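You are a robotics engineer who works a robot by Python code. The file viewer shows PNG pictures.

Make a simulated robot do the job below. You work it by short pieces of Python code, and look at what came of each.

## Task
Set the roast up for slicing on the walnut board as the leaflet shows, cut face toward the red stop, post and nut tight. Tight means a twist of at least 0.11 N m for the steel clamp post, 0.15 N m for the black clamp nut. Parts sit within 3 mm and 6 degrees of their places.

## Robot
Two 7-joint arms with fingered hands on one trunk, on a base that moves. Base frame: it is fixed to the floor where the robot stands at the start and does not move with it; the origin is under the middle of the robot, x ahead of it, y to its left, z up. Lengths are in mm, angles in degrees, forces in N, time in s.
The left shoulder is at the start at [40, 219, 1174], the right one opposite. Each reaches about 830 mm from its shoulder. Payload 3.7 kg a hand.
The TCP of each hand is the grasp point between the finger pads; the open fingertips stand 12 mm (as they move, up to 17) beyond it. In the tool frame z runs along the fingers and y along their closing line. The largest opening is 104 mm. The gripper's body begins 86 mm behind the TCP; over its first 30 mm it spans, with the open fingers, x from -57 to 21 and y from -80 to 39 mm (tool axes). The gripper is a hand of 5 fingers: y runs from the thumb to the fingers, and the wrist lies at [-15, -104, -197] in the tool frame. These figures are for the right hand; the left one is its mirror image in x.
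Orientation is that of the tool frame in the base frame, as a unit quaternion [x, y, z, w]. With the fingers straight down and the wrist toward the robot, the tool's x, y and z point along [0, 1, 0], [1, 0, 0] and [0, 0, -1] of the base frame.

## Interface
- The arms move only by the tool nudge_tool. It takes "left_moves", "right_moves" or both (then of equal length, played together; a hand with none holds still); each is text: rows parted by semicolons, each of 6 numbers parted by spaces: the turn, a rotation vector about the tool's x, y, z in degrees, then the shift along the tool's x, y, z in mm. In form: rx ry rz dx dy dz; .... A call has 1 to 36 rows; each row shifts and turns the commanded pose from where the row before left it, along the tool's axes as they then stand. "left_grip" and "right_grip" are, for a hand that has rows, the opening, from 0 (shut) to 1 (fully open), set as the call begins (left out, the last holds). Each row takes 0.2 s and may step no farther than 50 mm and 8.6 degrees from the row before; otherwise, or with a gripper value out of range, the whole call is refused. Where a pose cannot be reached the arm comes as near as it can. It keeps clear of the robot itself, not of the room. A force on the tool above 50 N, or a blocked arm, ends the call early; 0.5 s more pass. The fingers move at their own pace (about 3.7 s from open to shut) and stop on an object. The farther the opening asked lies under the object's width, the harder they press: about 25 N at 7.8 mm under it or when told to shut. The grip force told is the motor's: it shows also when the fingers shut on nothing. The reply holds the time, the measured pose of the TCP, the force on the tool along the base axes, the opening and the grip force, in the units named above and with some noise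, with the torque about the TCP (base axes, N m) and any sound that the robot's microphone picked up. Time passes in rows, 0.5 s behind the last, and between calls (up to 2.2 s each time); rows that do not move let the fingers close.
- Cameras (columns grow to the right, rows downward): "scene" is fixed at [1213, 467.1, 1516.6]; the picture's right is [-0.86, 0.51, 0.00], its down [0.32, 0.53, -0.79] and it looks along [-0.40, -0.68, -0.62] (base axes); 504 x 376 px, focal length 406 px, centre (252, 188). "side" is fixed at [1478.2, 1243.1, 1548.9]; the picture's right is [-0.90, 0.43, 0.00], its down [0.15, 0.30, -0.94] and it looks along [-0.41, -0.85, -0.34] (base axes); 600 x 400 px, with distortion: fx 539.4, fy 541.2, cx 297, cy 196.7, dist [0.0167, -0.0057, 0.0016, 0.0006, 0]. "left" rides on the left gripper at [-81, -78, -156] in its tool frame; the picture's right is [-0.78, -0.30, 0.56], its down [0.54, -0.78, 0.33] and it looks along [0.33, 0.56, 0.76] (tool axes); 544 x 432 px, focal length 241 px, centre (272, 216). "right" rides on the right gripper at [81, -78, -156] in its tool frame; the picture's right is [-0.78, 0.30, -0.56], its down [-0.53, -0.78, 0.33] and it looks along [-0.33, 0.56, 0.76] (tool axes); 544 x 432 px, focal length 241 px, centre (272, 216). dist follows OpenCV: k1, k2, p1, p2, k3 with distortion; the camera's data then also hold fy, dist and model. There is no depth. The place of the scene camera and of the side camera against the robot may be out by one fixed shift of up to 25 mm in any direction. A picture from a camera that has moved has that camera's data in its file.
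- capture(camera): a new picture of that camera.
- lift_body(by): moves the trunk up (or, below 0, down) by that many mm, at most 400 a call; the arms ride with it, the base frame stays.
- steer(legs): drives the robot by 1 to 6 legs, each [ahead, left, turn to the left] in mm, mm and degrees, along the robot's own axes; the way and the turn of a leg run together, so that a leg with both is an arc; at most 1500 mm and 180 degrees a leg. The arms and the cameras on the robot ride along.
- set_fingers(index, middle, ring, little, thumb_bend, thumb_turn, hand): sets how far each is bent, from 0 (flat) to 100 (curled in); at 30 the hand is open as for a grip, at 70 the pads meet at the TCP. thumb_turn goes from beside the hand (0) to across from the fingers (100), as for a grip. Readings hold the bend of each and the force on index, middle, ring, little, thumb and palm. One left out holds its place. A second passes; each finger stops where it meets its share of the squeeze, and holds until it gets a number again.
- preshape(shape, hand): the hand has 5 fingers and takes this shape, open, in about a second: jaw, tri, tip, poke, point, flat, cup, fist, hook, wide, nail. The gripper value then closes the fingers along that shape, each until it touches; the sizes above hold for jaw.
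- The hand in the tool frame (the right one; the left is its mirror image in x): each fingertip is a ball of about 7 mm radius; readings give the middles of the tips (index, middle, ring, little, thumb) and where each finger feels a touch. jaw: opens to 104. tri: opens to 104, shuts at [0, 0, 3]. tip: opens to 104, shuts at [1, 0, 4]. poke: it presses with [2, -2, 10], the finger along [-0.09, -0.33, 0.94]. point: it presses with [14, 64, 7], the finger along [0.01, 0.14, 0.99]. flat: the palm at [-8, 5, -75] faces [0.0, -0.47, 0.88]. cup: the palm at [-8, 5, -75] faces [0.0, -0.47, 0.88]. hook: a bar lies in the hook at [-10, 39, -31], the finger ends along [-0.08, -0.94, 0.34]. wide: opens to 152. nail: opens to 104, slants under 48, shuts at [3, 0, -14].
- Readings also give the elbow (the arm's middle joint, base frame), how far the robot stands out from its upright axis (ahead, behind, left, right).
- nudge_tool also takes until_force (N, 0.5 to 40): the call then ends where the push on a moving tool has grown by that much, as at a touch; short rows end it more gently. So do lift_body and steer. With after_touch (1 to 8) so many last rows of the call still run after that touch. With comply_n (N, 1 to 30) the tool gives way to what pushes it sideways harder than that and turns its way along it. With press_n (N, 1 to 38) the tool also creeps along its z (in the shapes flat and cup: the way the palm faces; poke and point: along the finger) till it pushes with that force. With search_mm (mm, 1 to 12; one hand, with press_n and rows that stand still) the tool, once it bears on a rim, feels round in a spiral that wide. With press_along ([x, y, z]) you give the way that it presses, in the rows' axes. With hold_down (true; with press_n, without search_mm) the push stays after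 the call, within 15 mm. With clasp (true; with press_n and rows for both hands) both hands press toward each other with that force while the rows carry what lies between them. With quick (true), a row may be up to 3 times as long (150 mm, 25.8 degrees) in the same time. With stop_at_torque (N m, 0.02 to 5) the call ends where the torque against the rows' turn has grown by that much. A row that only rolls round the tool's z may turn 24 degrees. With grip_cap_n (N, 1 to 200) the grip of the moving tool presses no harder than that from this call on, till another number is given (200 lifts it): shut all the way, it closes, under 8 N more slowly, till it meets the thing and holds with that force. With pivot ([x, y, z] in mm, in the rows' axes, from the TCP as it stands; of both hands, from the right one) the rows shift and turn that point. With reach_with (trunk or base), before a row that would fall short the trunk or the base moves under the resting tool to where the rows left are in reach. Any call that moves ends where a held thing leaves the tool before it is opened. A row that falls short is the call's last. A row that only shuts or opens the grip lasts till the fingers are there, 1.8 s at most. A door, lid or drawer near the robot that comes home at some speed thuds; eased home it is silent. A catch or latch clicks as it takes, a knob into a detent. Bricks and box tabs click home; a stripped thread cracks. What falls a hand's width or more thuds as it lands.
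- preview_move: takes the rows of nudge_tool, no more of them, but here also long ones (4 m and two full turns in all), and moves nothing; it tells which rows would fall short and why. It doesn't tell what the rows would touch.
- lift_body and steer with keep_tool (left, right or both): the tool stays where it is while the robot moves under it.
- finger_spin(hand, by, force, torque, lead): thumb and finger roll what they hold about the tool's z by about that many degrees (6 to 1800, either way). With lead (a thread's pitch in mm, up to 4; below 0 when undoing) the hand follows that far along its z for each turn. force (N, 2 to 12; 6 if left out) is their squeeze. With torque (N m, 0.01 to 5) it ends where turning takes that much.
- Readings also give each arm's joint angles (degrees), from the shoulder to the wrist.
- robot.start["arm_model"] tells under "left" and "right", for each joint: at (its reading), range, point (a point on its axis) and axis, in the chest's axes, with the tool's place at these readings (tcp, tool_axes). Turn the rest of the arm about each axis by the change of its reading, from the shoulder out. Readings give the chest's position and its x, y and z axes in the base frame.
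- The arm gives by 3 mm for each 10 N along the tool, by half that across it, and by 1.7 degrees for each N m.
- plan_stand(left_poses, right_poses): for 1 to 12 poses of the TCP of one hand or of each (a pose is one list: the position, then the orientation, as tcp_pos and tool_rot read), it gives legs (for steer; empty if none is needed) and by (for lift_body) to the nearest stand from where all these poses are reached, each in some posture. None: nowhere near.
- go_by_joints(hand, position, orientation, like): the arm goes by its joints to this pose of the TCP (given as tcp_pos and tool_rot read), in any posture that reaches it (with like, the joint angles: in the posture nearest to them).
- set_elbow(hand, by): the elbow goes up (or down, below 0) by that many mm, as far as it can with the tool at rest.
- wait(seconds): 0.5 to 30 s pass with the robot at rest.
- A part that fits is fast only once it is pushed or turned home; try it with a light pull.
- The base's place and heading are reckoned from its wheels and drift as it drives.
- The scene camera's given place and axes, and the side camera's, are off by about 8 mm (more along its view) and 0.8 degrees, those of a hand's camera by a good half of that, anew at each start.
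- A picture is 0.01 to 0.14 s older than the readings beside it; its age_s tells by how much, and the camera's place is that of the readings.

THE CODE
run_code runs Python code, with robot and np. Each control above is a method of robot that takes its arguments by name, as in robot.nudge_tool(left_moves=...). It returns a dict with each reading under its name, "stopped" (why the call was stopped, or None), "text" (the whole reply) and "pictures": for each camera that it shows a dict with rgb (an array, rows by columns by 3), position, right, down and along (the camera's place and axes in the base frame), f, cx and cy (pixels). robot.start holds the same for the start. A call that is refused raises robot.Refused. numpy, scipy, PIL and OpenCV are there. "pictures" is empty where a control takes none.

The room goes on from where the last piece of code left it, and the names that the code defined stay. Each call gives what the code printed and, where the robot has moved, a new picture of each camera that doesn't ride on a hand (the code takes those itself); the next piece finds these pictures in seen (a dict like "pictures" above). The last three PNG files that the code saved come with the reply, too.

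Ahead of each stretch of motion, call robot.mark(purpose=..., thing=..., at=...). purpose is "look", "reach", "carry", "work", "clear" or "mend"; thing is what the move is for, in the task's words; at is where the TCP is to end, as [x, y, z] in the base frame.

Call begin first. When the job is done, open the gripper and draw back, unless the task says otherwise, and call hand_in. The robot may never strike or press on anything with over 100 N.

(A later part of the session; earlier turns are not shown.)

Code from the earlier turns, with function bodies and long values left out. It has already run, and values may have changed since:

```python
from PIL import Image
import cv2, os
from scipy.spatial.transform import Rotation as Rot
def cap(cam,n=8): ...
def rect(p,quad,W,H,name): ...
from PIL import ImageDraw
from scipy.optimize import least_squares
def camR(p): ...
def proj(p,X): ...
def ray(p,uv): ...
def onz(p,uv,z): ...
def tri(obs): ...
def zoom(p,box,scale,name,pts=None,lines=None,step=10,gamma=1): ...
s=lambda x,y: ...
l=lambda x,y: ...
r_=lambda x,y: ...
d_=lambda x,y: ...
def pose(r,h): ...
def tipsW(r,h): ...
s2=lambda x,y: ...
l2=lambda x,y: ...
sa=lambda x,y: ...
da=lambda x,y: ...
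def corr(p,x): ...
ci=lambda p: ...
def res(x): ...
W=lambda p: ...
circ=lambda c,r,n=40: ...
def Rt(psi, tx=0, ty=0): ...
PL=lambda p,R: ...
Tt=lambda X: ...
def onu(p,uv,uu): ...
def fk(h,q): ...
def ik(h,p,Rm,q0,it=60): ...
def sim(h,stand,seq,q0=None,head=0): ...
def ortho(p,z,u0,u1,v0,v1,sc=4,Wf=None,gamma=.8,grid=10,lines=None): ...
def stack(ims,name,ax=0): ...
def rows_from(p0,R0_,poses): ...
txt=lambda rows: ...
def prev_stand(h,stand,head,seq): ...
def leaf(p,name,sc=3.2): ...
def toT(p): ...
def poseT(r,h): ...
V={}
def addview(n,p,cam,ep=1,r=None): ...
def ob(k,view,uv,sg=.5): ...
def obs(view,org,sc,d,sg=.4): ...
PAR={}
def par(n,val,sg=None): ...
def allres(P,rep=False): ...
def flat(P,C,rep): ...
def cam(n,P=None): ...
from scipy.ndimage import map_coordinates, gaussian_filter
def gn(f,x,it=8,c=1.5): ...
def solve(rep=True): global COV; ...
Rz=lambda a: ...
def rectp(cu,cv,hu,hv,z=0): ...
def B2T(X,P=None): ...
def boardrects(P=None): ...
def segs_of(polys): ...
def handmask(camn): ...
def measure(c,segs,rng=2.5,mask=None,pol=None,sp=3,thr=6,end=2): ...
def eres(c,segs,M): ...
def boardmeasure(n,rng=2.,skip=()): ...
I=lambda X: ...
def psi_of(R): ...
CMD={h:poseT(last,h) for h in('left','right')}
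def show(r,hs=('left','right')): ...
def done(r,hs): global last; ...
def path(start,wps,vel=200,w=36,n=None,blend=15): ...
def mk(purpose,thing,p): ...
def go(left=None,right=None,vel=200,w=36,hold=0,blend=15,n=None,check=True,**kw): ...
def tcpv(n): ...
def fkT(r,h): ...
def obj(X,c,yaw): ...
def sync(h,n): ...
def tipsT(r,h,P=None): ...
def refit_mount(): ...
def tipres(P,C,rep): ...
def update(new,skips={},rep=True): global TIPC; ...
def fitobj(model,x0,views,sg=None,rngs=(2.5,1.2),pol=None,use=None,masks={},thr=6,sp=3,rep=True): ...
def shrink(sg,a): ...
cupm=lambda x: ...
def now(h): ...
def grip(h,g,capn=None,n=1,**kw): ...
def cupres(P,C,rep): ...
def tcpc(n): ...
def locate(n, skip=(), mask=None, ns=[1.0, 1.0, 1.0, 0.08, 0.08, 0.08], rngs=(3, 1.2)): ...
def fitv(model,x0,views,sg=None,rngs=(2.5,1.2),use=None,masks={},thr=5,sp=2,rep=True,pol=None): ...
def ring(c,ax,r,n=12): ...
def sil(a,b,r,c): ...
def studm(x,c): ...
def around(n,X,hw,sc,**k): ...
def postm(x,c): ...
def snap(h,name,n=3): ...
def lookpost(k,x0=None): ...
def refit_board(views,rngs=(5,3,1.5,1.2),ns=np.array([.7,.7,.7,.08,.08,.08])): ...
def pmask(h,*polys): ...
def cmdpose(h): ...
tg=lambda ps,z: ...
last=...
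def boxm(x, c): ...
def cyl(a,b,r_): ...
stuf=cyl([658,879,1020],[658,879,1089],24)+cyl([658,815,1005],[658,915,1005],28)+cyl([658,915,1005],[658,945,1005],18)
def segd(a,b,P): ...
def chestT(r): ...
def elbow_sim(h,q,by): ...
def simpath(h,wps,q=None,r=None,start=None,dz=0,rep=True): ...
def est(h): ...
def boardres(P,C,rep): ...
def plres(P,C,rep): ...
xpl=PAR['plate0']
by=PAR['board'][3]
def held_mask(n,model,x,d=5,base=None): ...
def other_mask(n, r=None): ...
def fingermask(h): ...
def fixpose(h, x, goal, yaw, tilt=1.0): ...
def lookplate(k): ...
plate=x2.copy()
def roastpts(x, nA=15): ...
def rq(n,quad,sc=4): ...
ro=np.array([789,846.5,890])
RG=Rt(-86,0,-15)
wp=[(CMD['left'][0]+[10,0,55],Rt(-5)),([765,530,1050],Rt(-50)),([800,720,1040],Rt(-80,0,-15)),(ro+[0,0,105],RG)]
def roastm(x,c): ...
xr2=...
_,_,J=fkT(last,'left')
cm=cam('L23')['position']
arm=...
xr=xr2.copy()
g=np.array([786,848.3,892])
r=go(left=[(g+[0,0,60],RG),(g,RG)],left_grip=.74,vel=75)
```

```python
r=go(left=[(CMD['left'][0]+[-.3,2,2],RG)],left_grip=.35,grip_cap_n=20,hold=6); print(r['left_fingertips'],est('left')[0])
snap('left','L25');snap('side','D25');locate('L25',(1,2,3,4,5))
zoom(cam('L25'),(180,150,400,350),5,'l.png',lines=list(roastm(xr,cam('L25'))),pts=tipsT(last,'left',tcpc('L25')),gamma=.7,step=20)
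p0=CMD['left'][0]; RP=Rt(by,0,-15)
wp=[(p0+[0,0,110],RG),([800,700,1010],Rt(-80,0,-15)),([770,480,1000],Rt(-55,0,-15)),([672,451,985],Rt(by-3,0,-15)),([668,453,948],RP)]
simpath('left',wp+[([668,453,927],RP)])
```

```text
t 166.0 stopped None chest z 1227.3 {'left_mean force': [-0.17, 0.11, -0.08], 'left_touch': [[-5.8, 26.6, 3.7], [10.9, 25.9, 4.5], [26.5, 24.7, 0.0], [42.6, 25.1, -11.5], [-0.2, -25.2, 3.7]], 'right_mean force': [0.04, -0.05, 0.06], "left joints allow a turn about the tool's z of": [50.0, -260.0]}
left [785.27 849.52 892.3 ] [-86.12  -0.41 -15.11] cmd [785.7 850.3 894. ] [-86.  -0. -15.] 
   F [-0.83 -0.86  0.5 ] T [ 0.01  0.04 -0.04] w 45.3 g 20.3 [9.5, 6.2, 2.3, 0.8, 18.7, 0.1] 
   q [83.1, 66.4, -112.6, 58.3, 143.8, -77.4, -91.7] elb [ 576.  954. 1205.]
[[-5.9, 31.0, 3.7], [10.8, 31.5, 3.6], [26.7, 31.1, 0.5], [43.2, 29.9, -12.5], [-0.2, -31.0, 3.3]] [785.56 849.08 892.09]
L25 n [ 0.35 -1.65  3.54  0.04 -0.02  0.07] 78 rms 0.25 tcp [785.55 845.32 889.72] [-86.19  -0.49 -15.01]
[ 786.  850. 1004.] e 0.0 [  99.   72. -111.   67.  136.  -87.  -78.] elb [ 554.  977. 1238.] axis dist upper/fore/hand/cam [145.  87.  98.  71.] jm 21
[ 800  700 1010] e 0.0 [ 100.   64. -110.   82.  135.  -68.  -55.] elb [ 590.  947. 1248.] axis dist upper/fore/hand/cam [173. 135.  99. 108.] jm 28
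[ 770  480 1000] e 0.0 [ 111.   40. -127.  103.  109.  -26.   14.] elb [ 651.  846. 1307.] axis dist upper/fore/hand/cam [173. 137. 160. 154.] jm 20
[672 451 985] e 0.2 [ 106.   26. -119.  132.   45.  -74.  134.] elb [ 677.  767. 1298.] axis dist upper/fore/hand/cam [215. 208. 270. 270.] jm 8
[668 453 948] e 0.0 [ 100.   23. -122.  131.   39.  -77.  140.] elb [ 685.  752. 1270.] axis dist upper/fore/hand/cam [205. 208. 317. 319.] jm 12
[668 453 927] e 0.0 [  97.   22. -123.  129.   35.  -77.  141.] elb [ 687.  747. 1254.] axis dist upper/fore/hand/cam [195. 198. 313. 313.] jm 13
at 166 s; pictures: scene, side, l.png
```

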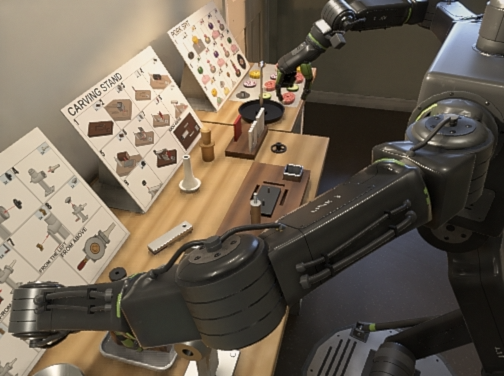

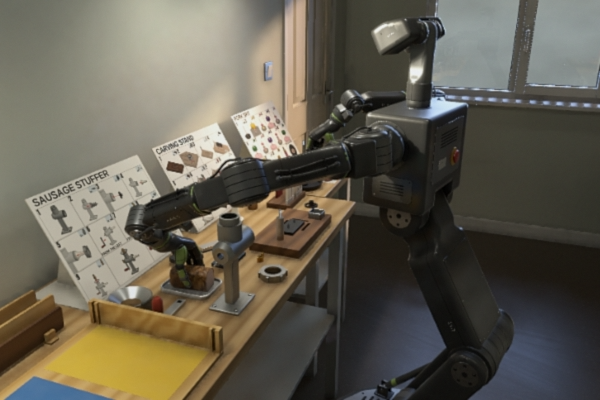

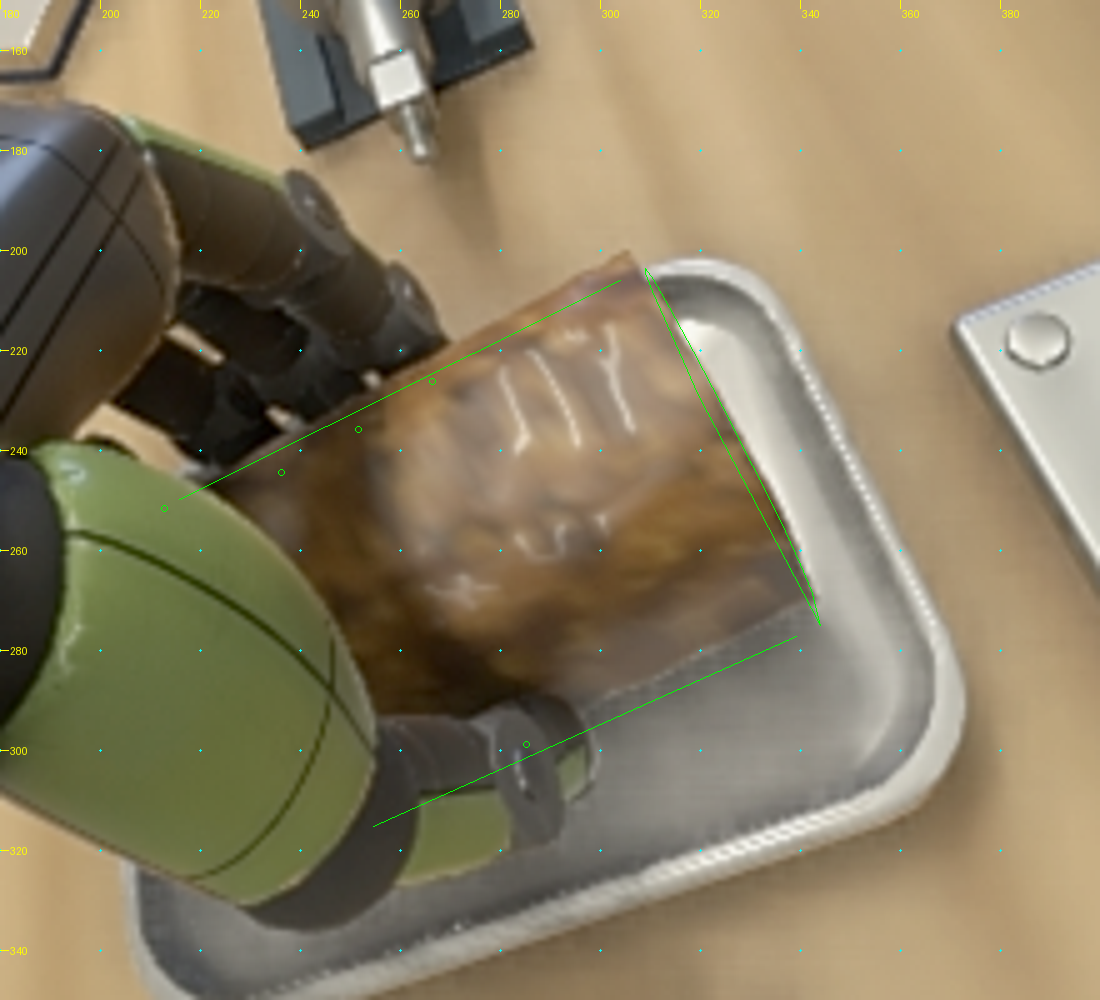

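```python
mk('carry','roast',[668,453,927])
r=go(left=wp,vel=130,blend=12); print(r['left_fingertips'])
snap('left','L26');snap('right','R26');snap('scene','S26');snap('side','D26')
p,R=est('left');x0=xr.copy();x0[:3]=p+[0,3,-28];x0[3]=90+by
def rall(x,c): return segs_of(roastpts(x))
locate('L26',(1,5),held_mask('L26',rall,x0));locate('R26',(1,5),held_mask('R26',rall,x0,base=other_mask('R26')))
stack([stack([around(n,x0[:3]+[0,0,15],hw,sc,lines=list(roastm(x0,cam(n)))+roastpts(x0)[2:],gamma=.7,step=20) for n,hw,sc in ns_],None,1) for ns_ in((('L26',85,4),('R26',85,4)),(('S26',(42,36),8),('D26',(34,29),10)))],'a.png')
```

```text
t 172.3 stopped None chest z 1227.8 {'left_touch': [[-5.8, 26.6, 4.5], [11.3, 25.8, 4.0], [28.4, 26.1, -0.4], [41.8, 26.1, -12.2], [-0.1, -26.8, 3.5]], "left joints allow a turn about the tool's z of": [360.0, -60.0]}
left [666.77 451.27 947.9 ] [ -0.85  -0.26 -15.3 ] cmd [668. 453. 948.] [ -0.85   0.   -15.  ] 
   F [-0.56 -0.29 -3.1 ] T [-0.01  0.02  0.01] w 44.1 g 20.2 [9.3, 6.0, 2.7, 0.9, 18.9, 0.0] 
   q [94.2, 26.4, -116.1, 131.7, 36.5, -81.3, 135.6] elb [ 682.  762. 1241.]
[[-5.9, 31.0, 3.7], [10.8, 31.5, 3.6], [27.9, 31.5, -0.4], [41.9, 31.3, -11.9], [-0.3, -31.2, 3.1]]
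L26 n [-1.12  0.43  1.5  -0.03 -0.07  0.1 ] 326 rms 0.22 tcp [666.3  451.76 947.06] [ -0.72  -0.3  -14.99]
R26 n [ 0.56  1.21  1.3  -0.01  0.   -0.08] 206 rms 0.17 tcp [ 661.51  196.2  1045.94] [18.16 -0.19 -0.01]
at 172 s; pictures: scene, side, a.png
```

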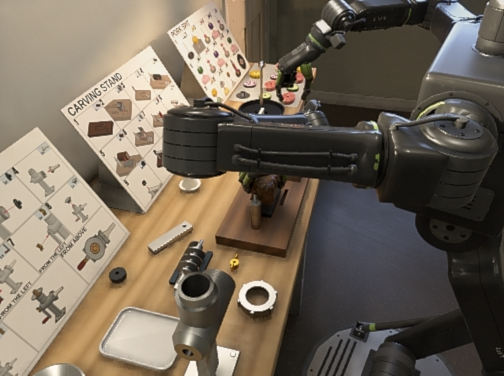

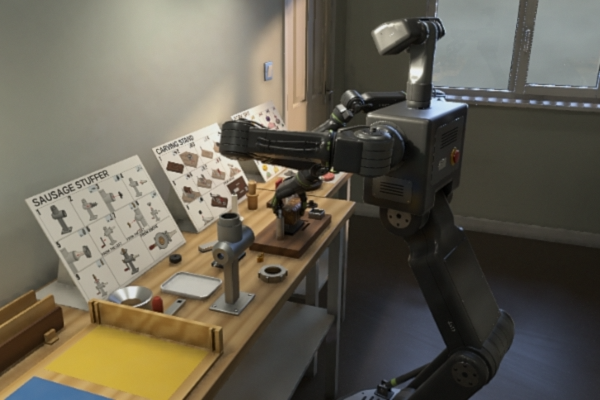

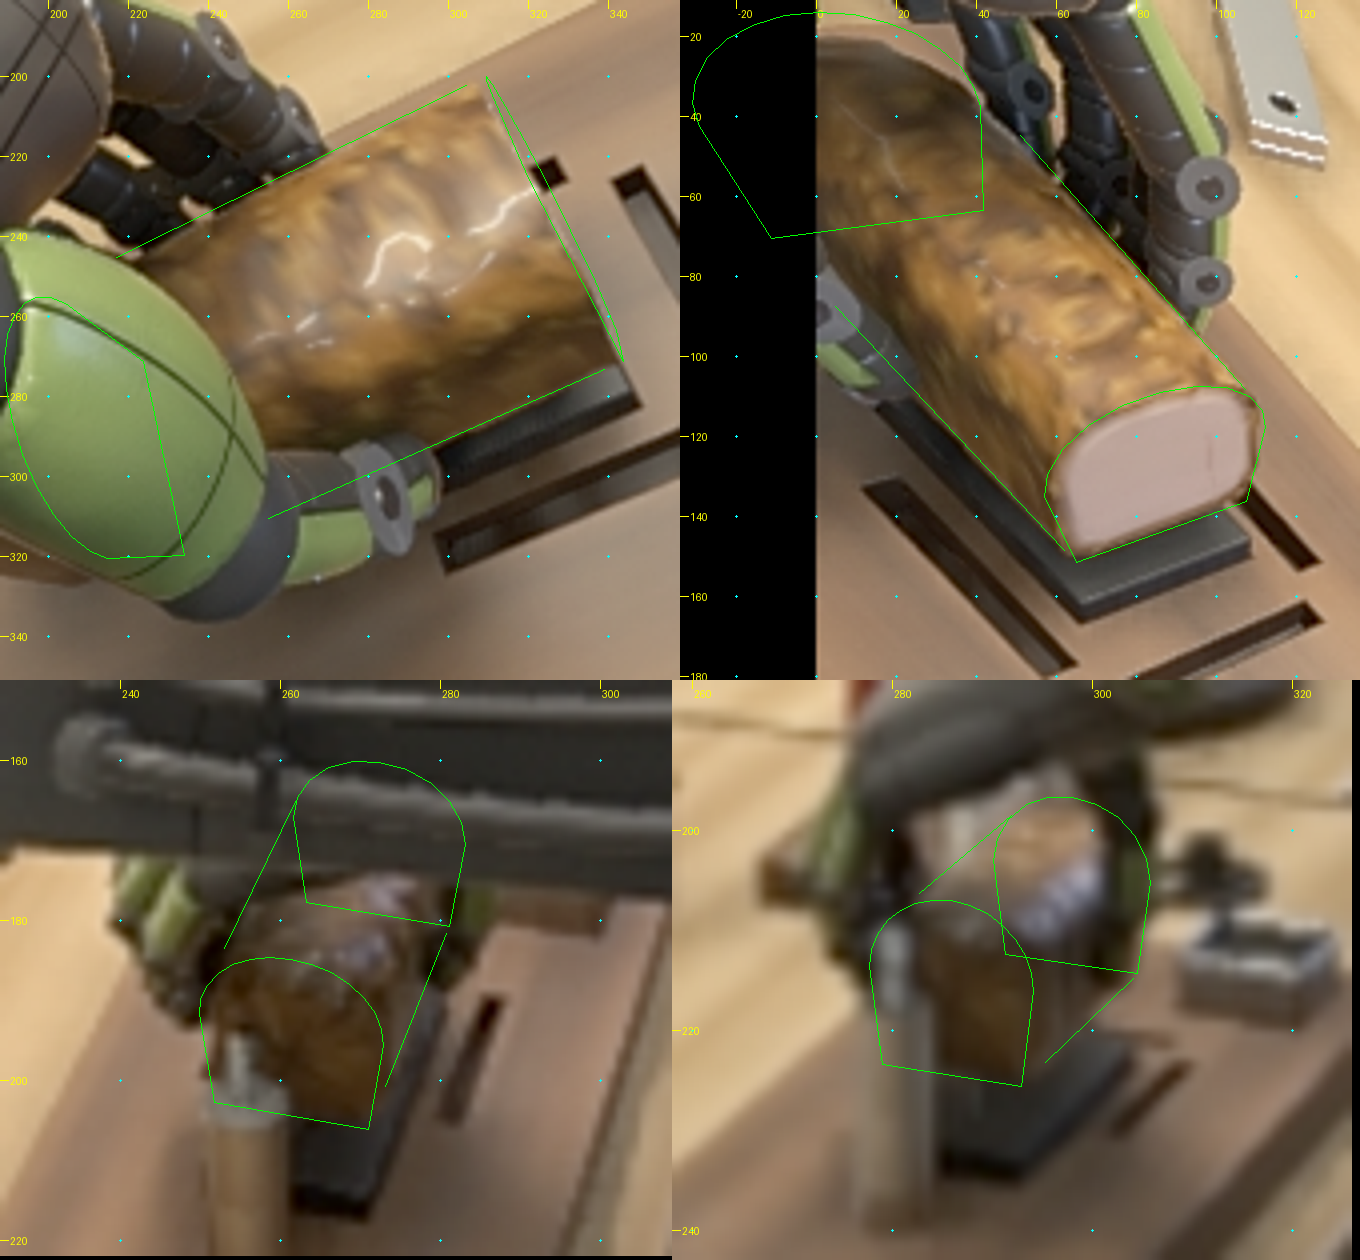

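```python
def prof(x,nA,ins=0):
    w,h,h0,bf,ex=x[7:12]; w=w-ins;h=h-ins; a=np.linspace(0,np.pi,nA); c_,s_=np.cos(a),np.abs(np.sin(a))
    return np.vstack([[w*bf,ins],np.c_[w*np.sign(c_)*np.abs(c_)**(2/ex),h0+(h-h0)*s_**(2/ex)],[-w*bf,ins],[w*bf,ins]])
def rplace(x,pr,s_):
    Rm=(Rot.from_rotvec(np.radians([-x[5],x[4],0]))).as_matrix()@Rz(x[3]); return np.c_[np.full(len(pr),s_*x[6]),pr]@Rm.T+x[:3]
def roastpts(x,nA=15): return [rplace(x,prof(x,nA),s_) for s_ in(-1,0,1)]
def roastm2(x,c): return np.concatenate([roastm(x,c),segs_of([rplace(x,prof(x,11,x[12]),-1)])])
sh=[50,26.3,55.5,28,.96,2.4,1.8]
Z=np.r_[xr[:6],x0[:3]+[0,1.5,0],90+by,0,0,sh[1:]]
Z0=Z.copy();SG=np.array([3,3,1.5,3,.01,.01, 3,3,3,3,3,3, 1,2,4,.04,.4,1])
g1=lambda Z:np.r_[Z[:6],50,Z[12:]]; g2=lambda Z:np.r_[Z[6:12],50,Z[12:]]
UV={'S':(g1,[1,2,3,4,5,6,13,14]),'D':(g1,[13,14]+list(range(15,28))),'L23':(g1,[0,1,2,3,4,5,6,7,13,14]),'L24':(g1,[0,1,2,3,4,5,6,7,13,14]),'L26':(g2,[0,1,2,3,4,5,6,7,13,14]),'R26':(g2,[0,10,11,12,13,14]+list(range(15,28)))}
mR=np.zeros((432,544),np.uint8);mR[:115,:30]=1
MS={'L23':handmask('left')*(np.arange(432)[:,None]>295),'L24':fingermask('left'),'L26':fingermask('left'),'R26':mR}
for rg in(3,2,1.5,1.2):
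    Ms={}
    for n,(g_,us) in UV.items():
        M=measure(cam(n),roastm2(g_(Z),cam(n)),rg,MS.get(n),sp=2,end=.3,thr=5);Ms[n]=M[np.isin(M[:,0],us)]
    C={n:cam(n) for n in UV}
    Z,Cv=gn(lambda Y:np.concatenate([eres(C[n],roastm2(UV[n][0](Y),C[n]),Ms[n])/.5 for n in UV]+[(Y-Z0)/SG]),Z)
print(Z,'\n',np.sqrt(np.diag(Cv)))
x2=g2(Z)
stack([around(n,x2[:3]+[0,-10,15],70,5,lines=list(roastm2(x2,cam(n))),gamma=.7,step=20) for n in('L26','R26')],'a.png',1)
stack([around(n,g1(Z)[:3]+[0,0,25],hw,sc,lines=list(roastm2(g1(Z),cam(n)))+roastpts(g1(Z))[2:],gamma=.7,step=20) for n,hw,sc in(('S',45,8),('D',30,12))],'b.png',1)
xq=fitv(boxm,plate,['R23','L23','R22'],sg=[3,3,2,3,.01,.01]+[.01]*3,use={n:range(4) for n in['R23','L23','R22']})
print('spikes in plate frame',(PAR['p_sp1']-xpl[:3])@Rz(xpl[3]),(PAR['p_sp2']-xpl[:3])@Rz(xpl[3]))
```

```text
[788.99 850.14 865.85   3.65   0.    -0.   665.68 458.48 919.64  91.91  -1.45  -3.56  25.83  53.51  36.63   0.92   2.18  -0.53] 
 [0.06 0.16 0.32 0.12 0.01 0.01 0.17 0.19 0.24 0.14 0.3  0.21 0.17 0.46 1.1  0.01 0.14 0.14]
fit [667.61 455.63 897.79  89.4   -1.24  -0.06  51.46  24.54  25.01] +- [0.05 0.08 0.11 0.06 0.01 0.01 0.01 0.01 0.01] {'R23': (135, 0.21), 'L23': (46, 0.51), 'R22': (132, 0.19)}
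spikes in plate frame [-25.11   0.05  16.98] [24.81 -0.09 17.09]
at 172 s; pictures: a.png, b.png
```

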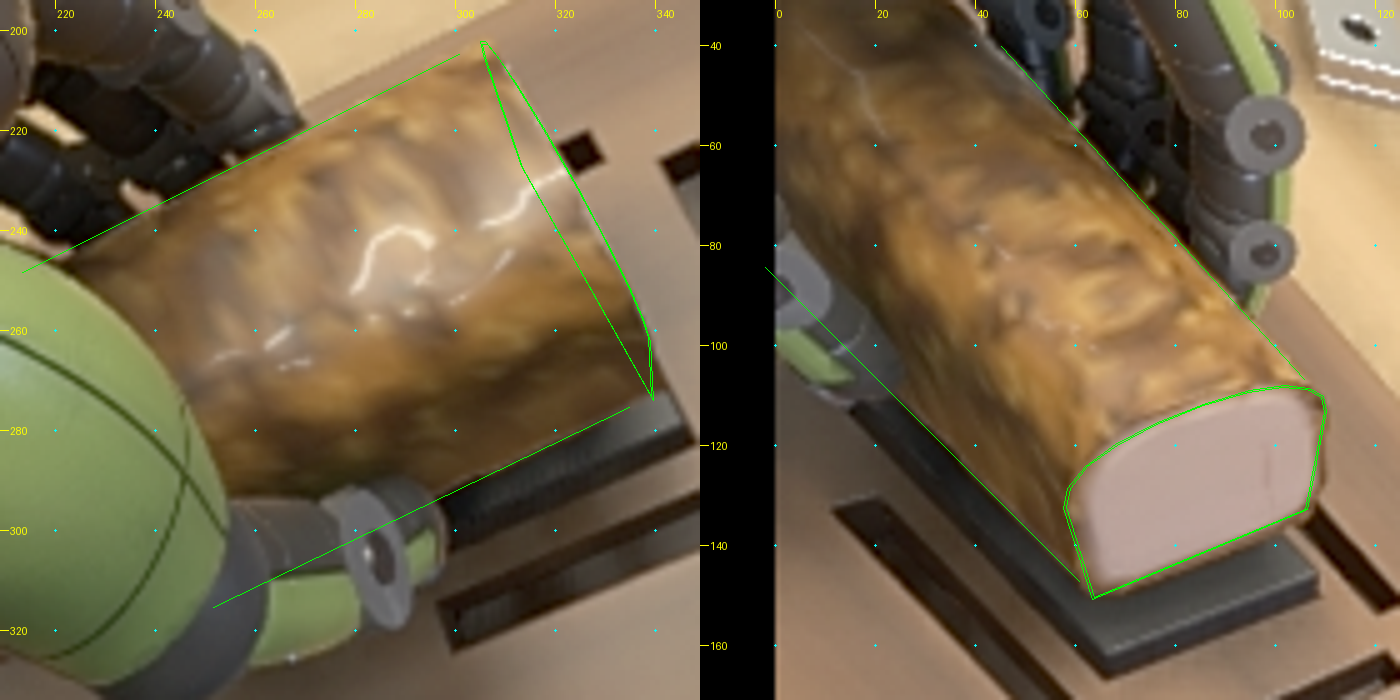

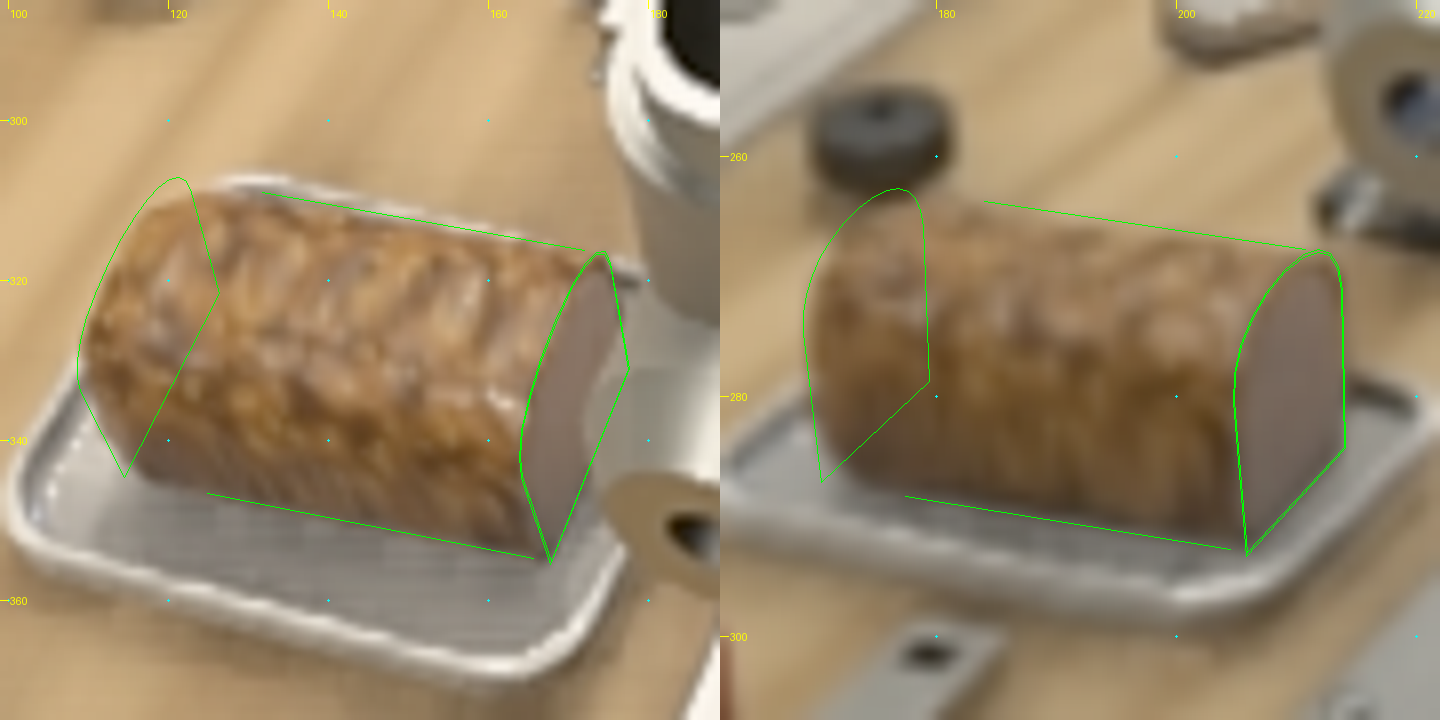

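```python
stack([stack([zoom(cam(n),(215,190,355,315),5,'tmp.jpg',gamma=.6) for n in('L24','L25')],None,1),stack([zoom(cam('L26'),(215,190,355,315),5,'tmp.jpg',gamma=.6),zoom(cam('R26'),(45,95,120,170),9,'tmp.jpg',gamma=.8)],None,1)],'a.png')
```

```text
at 172 s; pictures: a.png
```

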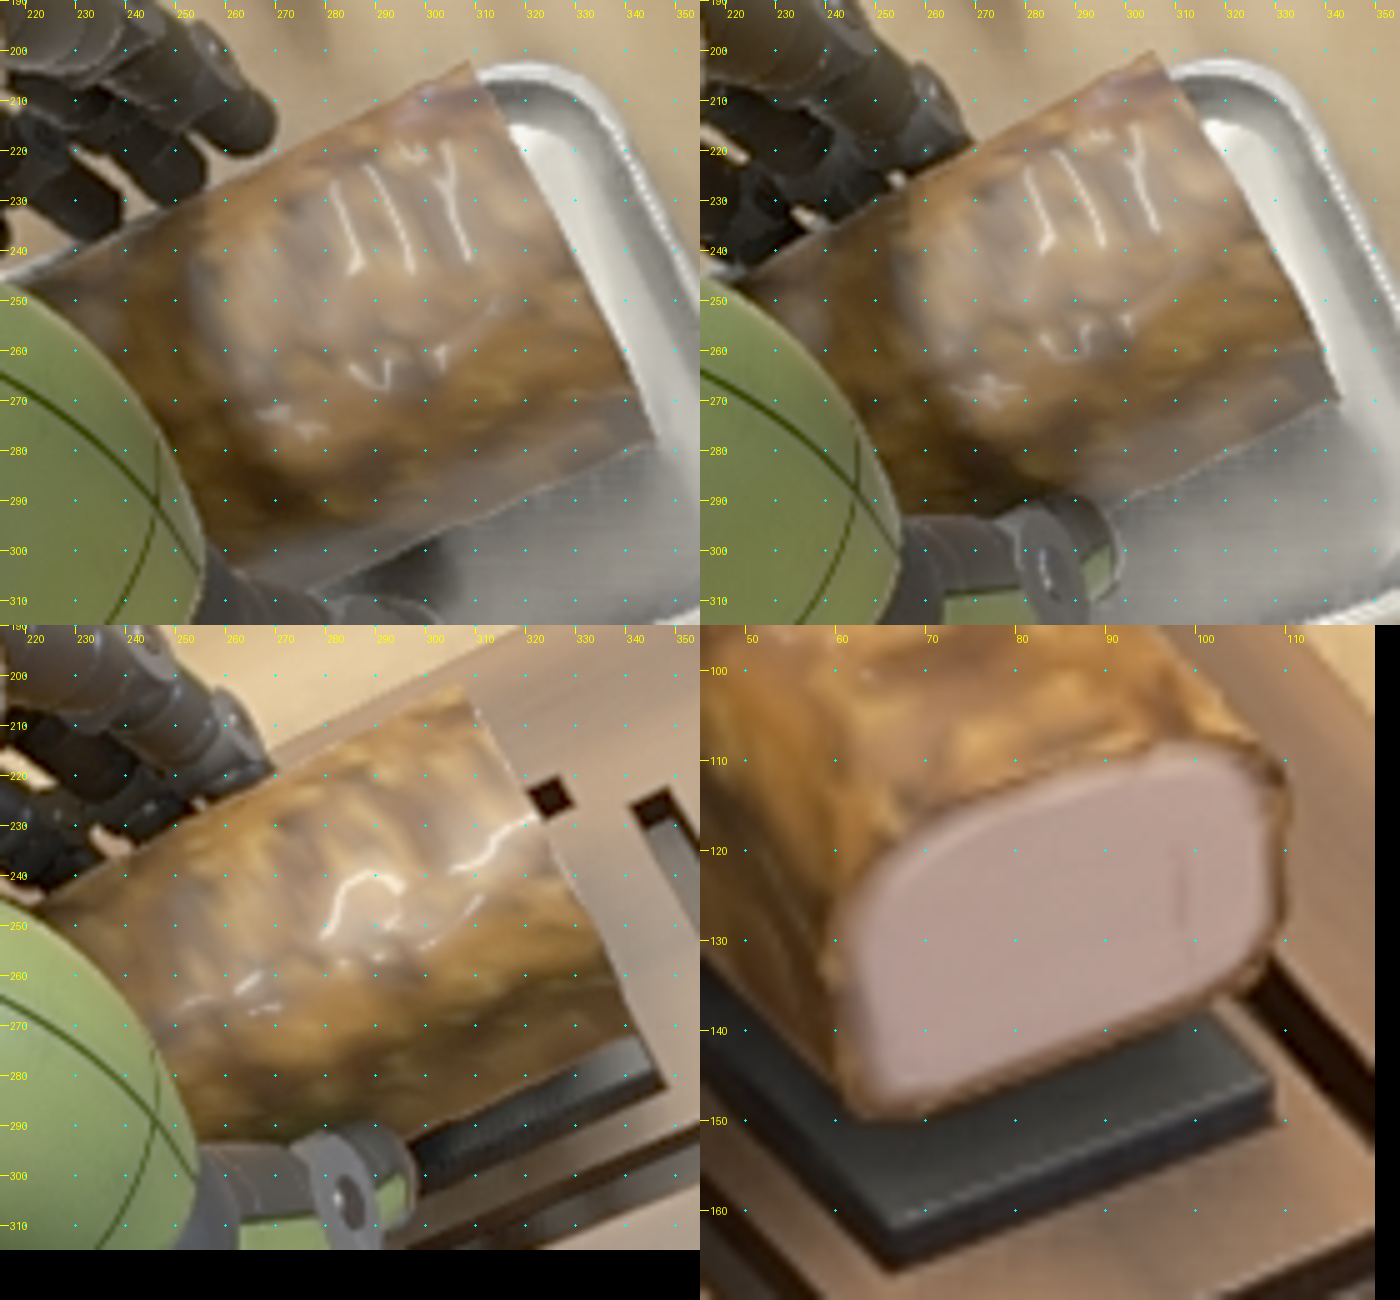

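```python
def prof(x,nA,ins=0):
    w,h,h0,eb,ex=x[7:12]; w=w-ins; a=np.linspace(0,2*np.pi,2*nA-1); c_,s_=np.cos(a),np.sin(a); e=np.where(s_>=0,ex,eb)
    rr=(np.abs(c_)**e+np.abs(s_)**e)**(-1/e); return np.c_[w*rr*c_,h0+np.where(s_>=0,h-h0-ins,h0-ins)*rr*s_]
def faceview(n,vv,sc=8):
    U,Zz=np.meshgrid(630+(np.arange(75*sc)+.5)/sc,985-(np.arange(100*sc)+.5)/sc); c=cam(n)
    uv=(proj(c,np.stack([U,vv+(U-667)*np.radians(by),Zz],-1))-.5).astype(np.float32); im=Image.fromarray(cv2.remap(c['rgb'],uv[...,0],uv[...,1],cv2.INTER_CUBIC)); d=ImageDraw.Draw(im)
    for a in range(630,705,10): d.line([(a-630)*sc,0,(a-630)*sc,800],fill='cyan');d.text(((a-630)*sc+2,2),str(a),fill='yellow')
    for a in range(890,985,10): d.line([0,(985-a)*sc,600,(985-a)*sc],fill='cyan');d.text((2,(985-a)*sc),str(a),fill='yellow')
    return im
faceview('R26',405.3).save('a.png')
print('face edge in L26',[onz(cam('L26'),q,z) for q,z in(((307,202),968),((322,228),973),((336,254),960),((342.5,271),928))])
print('face edge in L24',[onz(cam('L24'),q,z) for q,z in(((309,202),910),((324,229),915),((338,256),902),((346,277.5),870))])
# dense alignment L24 -> L25 -> L26 on the model's surface
xa=np.r_[789,849.8,862,3.8,0,0,50,26.3,56,28,6,2.6,2]
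pr=prof(xa,60);LP=np.array([[s_,*q] for s_ in np.arange(-47,20,1.) for q in pr]);nrm=np.array([[0,*(q-[0,28])] for s_ in np.arange(-47,20,1.) for q in pr])
def wpts(x,P): return P@((Rot.from_rotvec(np.radians([-x[5],x[4],0]))).as_matrix()@Rz(x[3])).T+x[:3]
c=cam('L24');Xw=wpts(xa,LP);d=c['position']-Xw;nw=nrm@Rz(xa[3]).T;cs=(d*nw).sum(1)/np.linalg.norm(d,axis=1)/np.linalg.norm(nw,axis=1);uv=proj(c,Xw)
fm=cv2.dilate(fingermask('left'),np.ones((15,15),np.uint8));ok=(cs>.35)&(fm[uv[:,1].astype(int),uv[:,0].astype(int)]==0);LP=LP[ok];print(len(LP))
def feat(n):
    a=(V[n]['p']['rgb']/255.)**2.2;g_=np.log(np.maximum(a[...,0]-a[...,2],.004));return gaussian_filter(g_,1.2)-gaussian_filter(g_,4)
def samp(n,F,x): uv=proj(cam(n),wpts(x,LP))-.5;return map_coordinates(F,[uv[:,1],uv[:,0]],order=3)
ref=samp('L24',feat('L24'),xa)
def carry(x,a,b):
    (p,R),(p2,R2_)=tcpc(a),tcpc(b);Q=R2_*R.inv();Rm=Q*Rot.from_rotvec(np.radians([-x[5],x[4],0]))*Rot.from_euler('z',x[3],degrees=True);M=Rm.as_matrix()
    return np.r_[p2+Q.apply(x[:3]-p),np.degrees([np.arctan2(M[1,0],M[0,0]),M[0,2],M[1,2]]),x[6:]]
F=feat('L25');so=least_squares(lambda x:samp('L25',F,x)-ref,xa[:6]+[0,-3,0,0,0,0],loss='soft_l1',f_scale=.05,diff_step=None);xb=so.x;print('L25',xb,np.corrcoef(ref,samp('L25',F,xb))[0,1])
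F=feat('L26');xi=carry(xb,'L25','L26');print('pred',xi);so=least_squares(lambda x:samp('L26',F,x)-ref,xi,loss='soft_l1',f_scale=.05);xc2=so.x;print('L26',xc2,np.corrcoef(ref,samp('L26',F,xc2))[0,1])
stack([around(n,xc2[:3]+[0,-10,15],70,5,lines=list(roastm2(np.r_[xc2,xa[6:]],cam(n))),gamma=.7,step=20) for n in('L26','R26')],'b.png',1)
```

```text
face edge in L26 [array([685.35, 405.85, 968.  ]), array([658.5 , 405.57, 973.  ]), array([643.44, 405.  , 960.  ]), array([640.89, 405.22, 928.  ])]
face edge in L24 [array([740.72, 822.98, 910.  ]), array([738.72, 850.23, 915.  ]), array([737.2 , 865.67, 902.  ]), array([737.43, 871.8 , 870.  ])]
1753
L25 [788.82 846.42 856.14   7.07   0.67  -1.99] 0.9299904085186482
pred [665.34 455.11 913.48  92.55   2.22   0.49]
L26 [662.83 455.   913.76  90.98   4.48   1.03] 0.80536446279095
at 172 s; pictures: a.png, b.png
```

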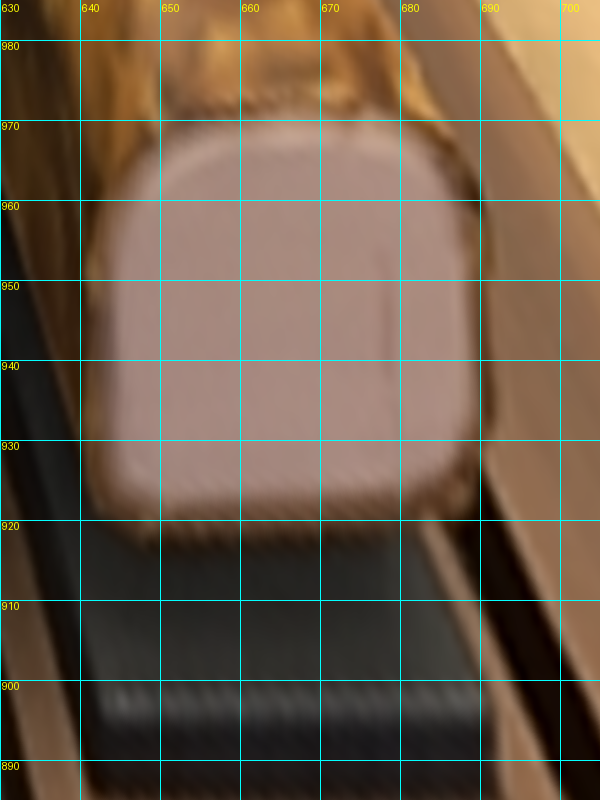

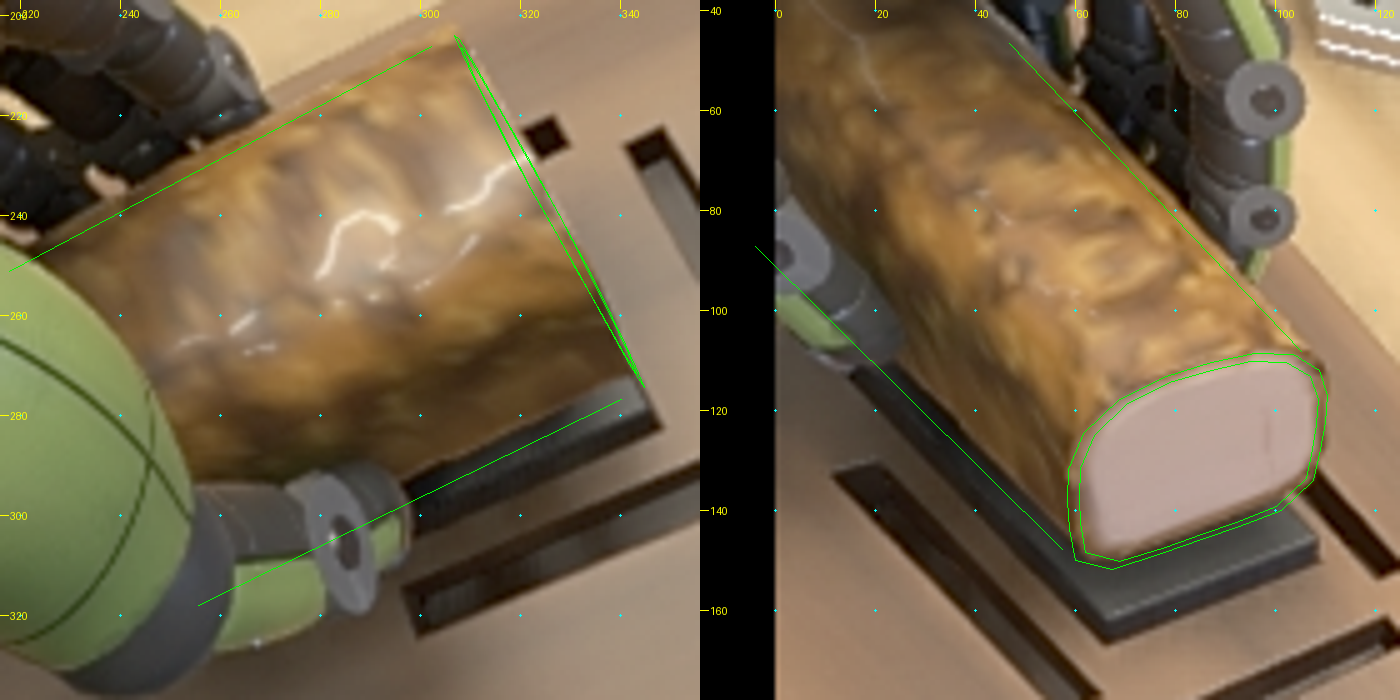

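```python
p,R=fixpose('left',np.array([665.6,455.9,917,90.9,0,0]),[667.6,455.8,916.5],89.4);print(p,psi_of(R))
r=go(left=[(p,R),(p-[0,0,23],R)],vel=14,w=6,blend=.3,until_force=6); print(r['left_fingertips'])
def lookroast(k):
    a,b='L%d'%k,'R%d'%k
    snap('left',a);snap('right',b);snap('side','D%d'%k)
    p,R=est('left');x0=xa.copy();x0[:3]=p+[-.5,3.6,-30];x0[3]=89.4
    locate(a,(1,5),held_mask(a,rall,x0));locate(b,(1,5),held_mask(b,rall,x0,base=other_mask(b)))
    stack([faceview(b,405.3),around(b,x0[:3]+[0,0,10],(65,80),5,gamma=.7,step=20)],'a.png',1)
    stack([around(a,x0[:3]+[0,0,10],80,4,gamma=.7,step=20),around('D%d'%k,x0[:3]+[0,0,10],32,10,gamma=.7,step=20)],'b.png',1)
lookroast(27)
```

```text
[669.92 452.84 947.5 ] [ -2.35   0.   -15.  ]
t 174.7 stopped None chest z 1228.0 {'left_touch': [[-6.6, 27.4, 3.7], [11.0, 26.5, 3.9], [27.1, 25.2, 0.2], [42.3, 24.8, -11.9], [-0.5, -25.7, 3.0]], "left joints allow a turn about the tool's z of": [360.0, -70.0]}
left [669.95 451.4  927.2 ] [ -2.19  -0.3  -15.01] cmd [669.92 452.84 924.5 ] [ -2.35   0.   -15.  ] 
   F [-1.13  0.12  1.9 ] T [-0.01 -0.01 -0.02] w 44.0 g 19.9 [9.6, 6.1, 2.6, 0.7, 19.5, 0.0] 
   q [91.2, 26.7, -117.8, 129.5, 32.4, -79.0, 134.4] elb [ 679.  765. 1227.]
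[[-5.9, 31.0, 3.7], [10.8, 31.5, 3.6], [27.9, 31.5, -0.4], [41.9, 31.3, -11.9], [-0.3, -31.2, 3.1]]
L27 n [-0.48 -0.54  0.33 -0.06 -0.06  0.04] 340 rms 0.25 tcp [669.51 450.96 926.29] [ -2.2   -0.31 -14.97]
R27 n [ 1.34  0.84  0.91 -0.    0.03 -0.06] 194 rms 0.16 tcp [ 661.45  196.01 1046.29] [18.14 -0.2   0.  ]
at 175 s; pictures: scene, side, a.png, b.png
```

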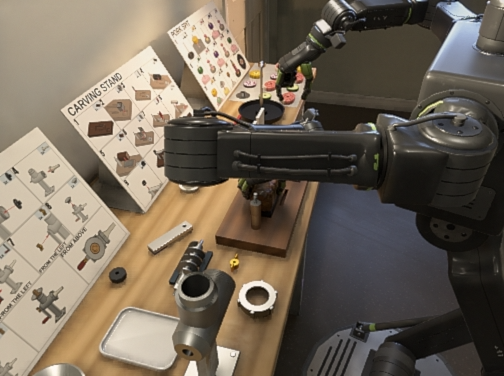

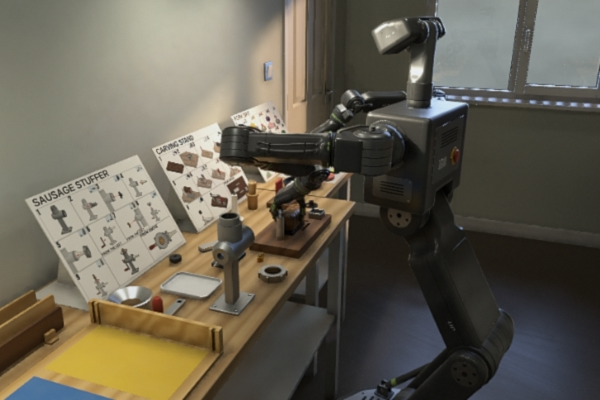

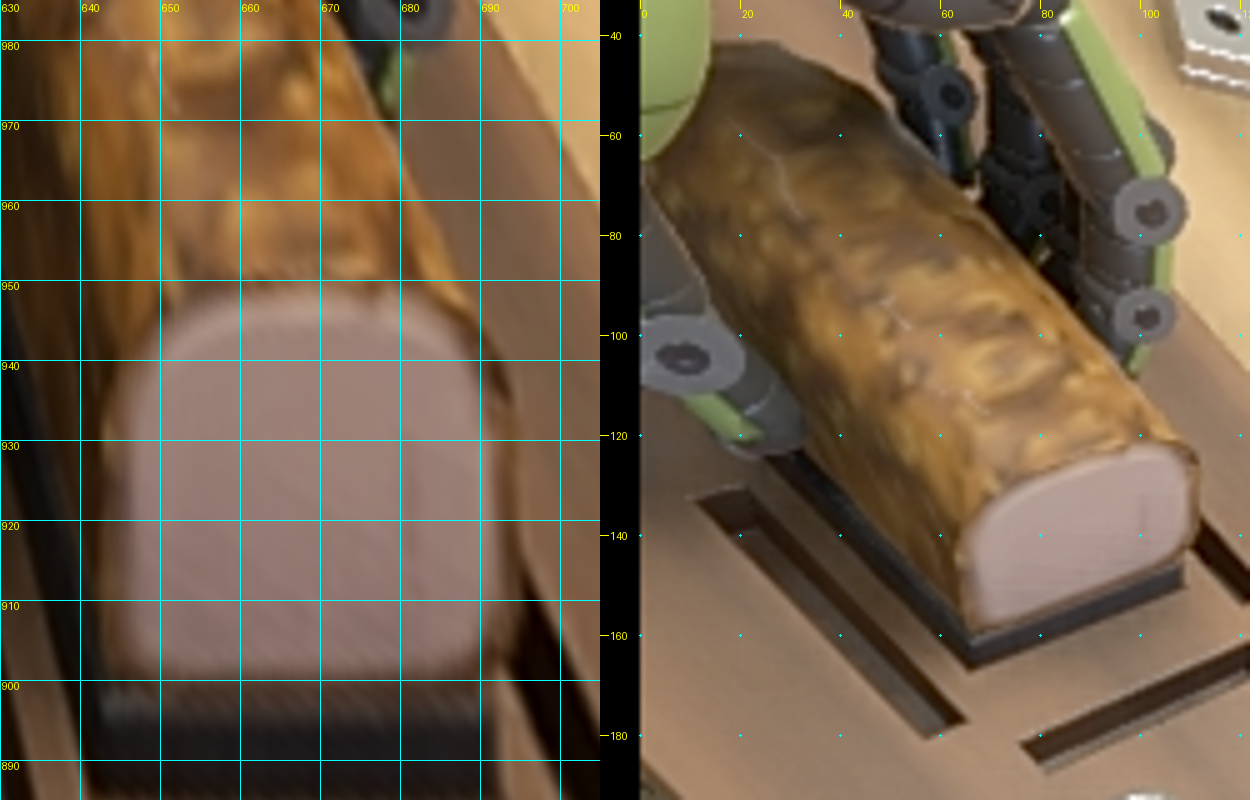

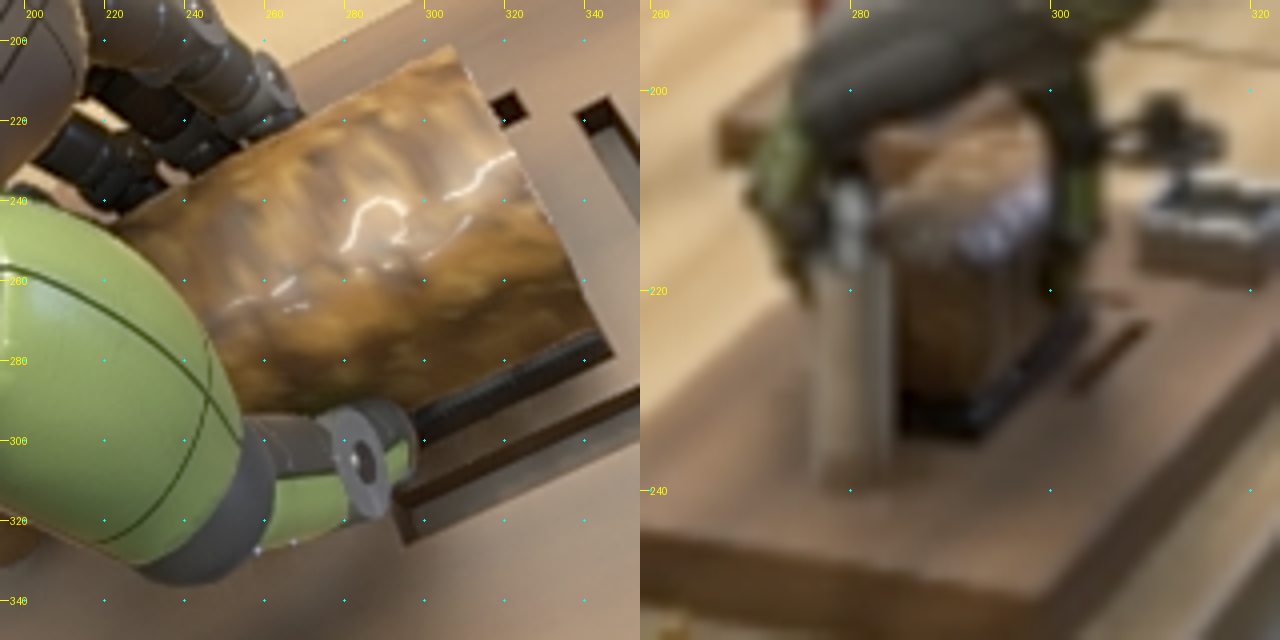

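```python
mk('clear','roast',[830,660,1030])
r=grip('left',.76)
def slabm(x,c):
    # x: top centre, yaw, tilt u, tilt v, half length, half thickness, height
    return boxm(x,c)
vs=['R1','L1','R2','L18','R17']
us={n:[0,1,2,3,8,9,10,11] for n in vs+['R8','L19','R14']}
mk_={n:handmask(V[n]['cam']) for n in us}
xc1=fitv(slabm,[769.7,204.8,946,90,0,0,31.7,3.2,64],vs,sg=[3,3,2,2,2,.3,2,1,.01],use=us,masks=mk_,rngs=(2,1.2))
xc2_=fitv(slabm,[769.9,119.4,946,90,0,0,31.7,3.2,64],['R1','L1','L18'],sg=[3,3,2,2,2,.3,2,1,.01],use=us,masks=mk_,rngs=(2,1.2))
xst=fitv(slabm,[830.3,161.6,938.5,90,0,0,27.5,3.2,56],['R1','L1','L18','R8','R14','L19'],sg=[3,3,2,2,2,.3,2,1,.01],use=us,rngs=(2,1.2))
stack([around(n,[790,170,915],(75,60),4,lines=[q for x_ in(xc1,xc2_,xst) for q in slabm(x_,cam(n))],gamma=.7,step=50) for n in('R1','L1')],'b.png',1)
mk('reach','first comb',[769.7,204.8,942])
done(robot.preshape(shape='tri',hand='right'),['right'])
CMD['right']=(np.array([661.5,196,1046.2]),Rt(18.15,-.15,0))
wl=[(CMD['left'][0]+[0,0,95],CMD['left'][1]),([760,540,1040],Rt(-45)),([830,660,1030],Rt(-80))]
wr=[([765,204,1020],Rt(1)),([xc1[0]+.5,xc1[1],972],Rt(xc1[3]-90))]
simpath('left',wl);simpath('right',wr)
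```

```text
t 176.9 stopped None chest z 1228.0 {'left_mean force': [0.15, -0.13, 0.68], 'right_mean force': [-0.11, -0.09, -0.1], "left joints allow a turn about the tool's z of": [360.0, -70.0]}
left [669.43 452.73 923.9 ] [ -2.25  -0.2  -14.95] cmd [669.92 452.84 924.5 ] [ -2.35   0.   -15.  ] 
   F [-0.56 -0.58 -1.  ] T [-0.01 -0.02 -0.03] w 78.5 g 0.0 [0.1, 0.0, 0.1, 0.0, 0.0, 0.0] 
   q [90.9, 27.0, -118.0, 129.7, 32.1, -79.1, 134.4] elb [ 682.  768. 1224.]
   tips [[-6.6, 47.5, 4.1], [10.5, 46.6, 3.6], [28.2, 46.7, -0.4], [43.0, 48.1, -13.4], [0.6, -47.4, 2.4]]
fit [769.97 204.87 945.57  89.94  -0.31   0.05  32.32   3.98  64.  ] +- [0.06 0.1  0.11 0.1  0.13 0.13 0.08 0.04 0.01] {'R1': (71, 0.33), 'L1': (69, 0.3), 'R2': (39, 0.3), 'L18': (86, 0.38), 'R17': (40, 0.28)}
fit [770.29 119.58 945.23  91.08   0.23  -0.51  32.51   4.    64.  ] +- [0.09 0.15 0.19 0.12 0.17 0.21 0.11 0.05 0.01] {'R1': (72, 0.3), 'L1': (86, 0.36), 'L18': (57, 0.6)}
fit [830.44 161.86 937.88  90.21  -0.1   -0.15  27.52   3.72  56.  ] +- [0.07 0.13 0.12 0.11 0.14 0.18 0.1  0.04 0.01] {'R1': (54, 0.18), 'L1': (62, 0.25), 'L18': (62, 0.43), 'R8': (83, 0.25), 'R14': (54, 0.31), 'L19': (74, 0.42)}
t 177.8 stopped None chest z 1228.0 {}
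right [ 661.33  196.15 1046.2 ] [18.29 -0.1  -0.06] cmd [ 661.74  194.97 1045.71] [18.18 -0.14 -0.08] 
   F [-0.56 -0.29  0.2 ] T [ 0.02 -0.01  0.03] w 100.4 g 0.0 [0.0, 0.0, 0.0, 0.0, 0.0, 0.0] 
   q [89.8, 67.9, -86.4, 122.0, -103.7, 58.7, -154.3] elb [ 328.  -23. 1230.]
[ 670.  453. 1020.] e 0.0 [ 103.   30. -108.  134.   51.  -81.  128.] elb [ 676.  783. 1288.] axis dist upper/fore/hand/cam [162. 162. 308. 309.] jm 10
[ 760  540 1040] e 0.2 [ 116.   51. -119.  121.   72.  -46.   47.] elb [ 618.  898. 1311.] axis dist upper/fore/hand/cam [204. 202. 259. 275.] jm 10
[ 830  660 1030] e 0.2 [ 105.   62. -111.   91.  124.  -55.  -50.] elb [ 593.  940. 1264.] axis dist upper/fore/hand/cam [184. 159. 200. 178.] jm 24
[ 765  204 1020] e 0.0 [  87.   50.  -89.  104. -117.   62. -135.] elb [ 423.   15. 1219.] axis dist upper/fore/hand/cam [671. 650. 612. 547.] jm 19
[770. 205. 972.] e 0.0 [  82.   48.  -91.  101. -123.   58. -131.] elb [ 429.   19. 1199.] axis dist upper/fore/hand/cam [671. 636. 613. 535.] jm 38
at 178 s; pictures: scene, side, b.png
```

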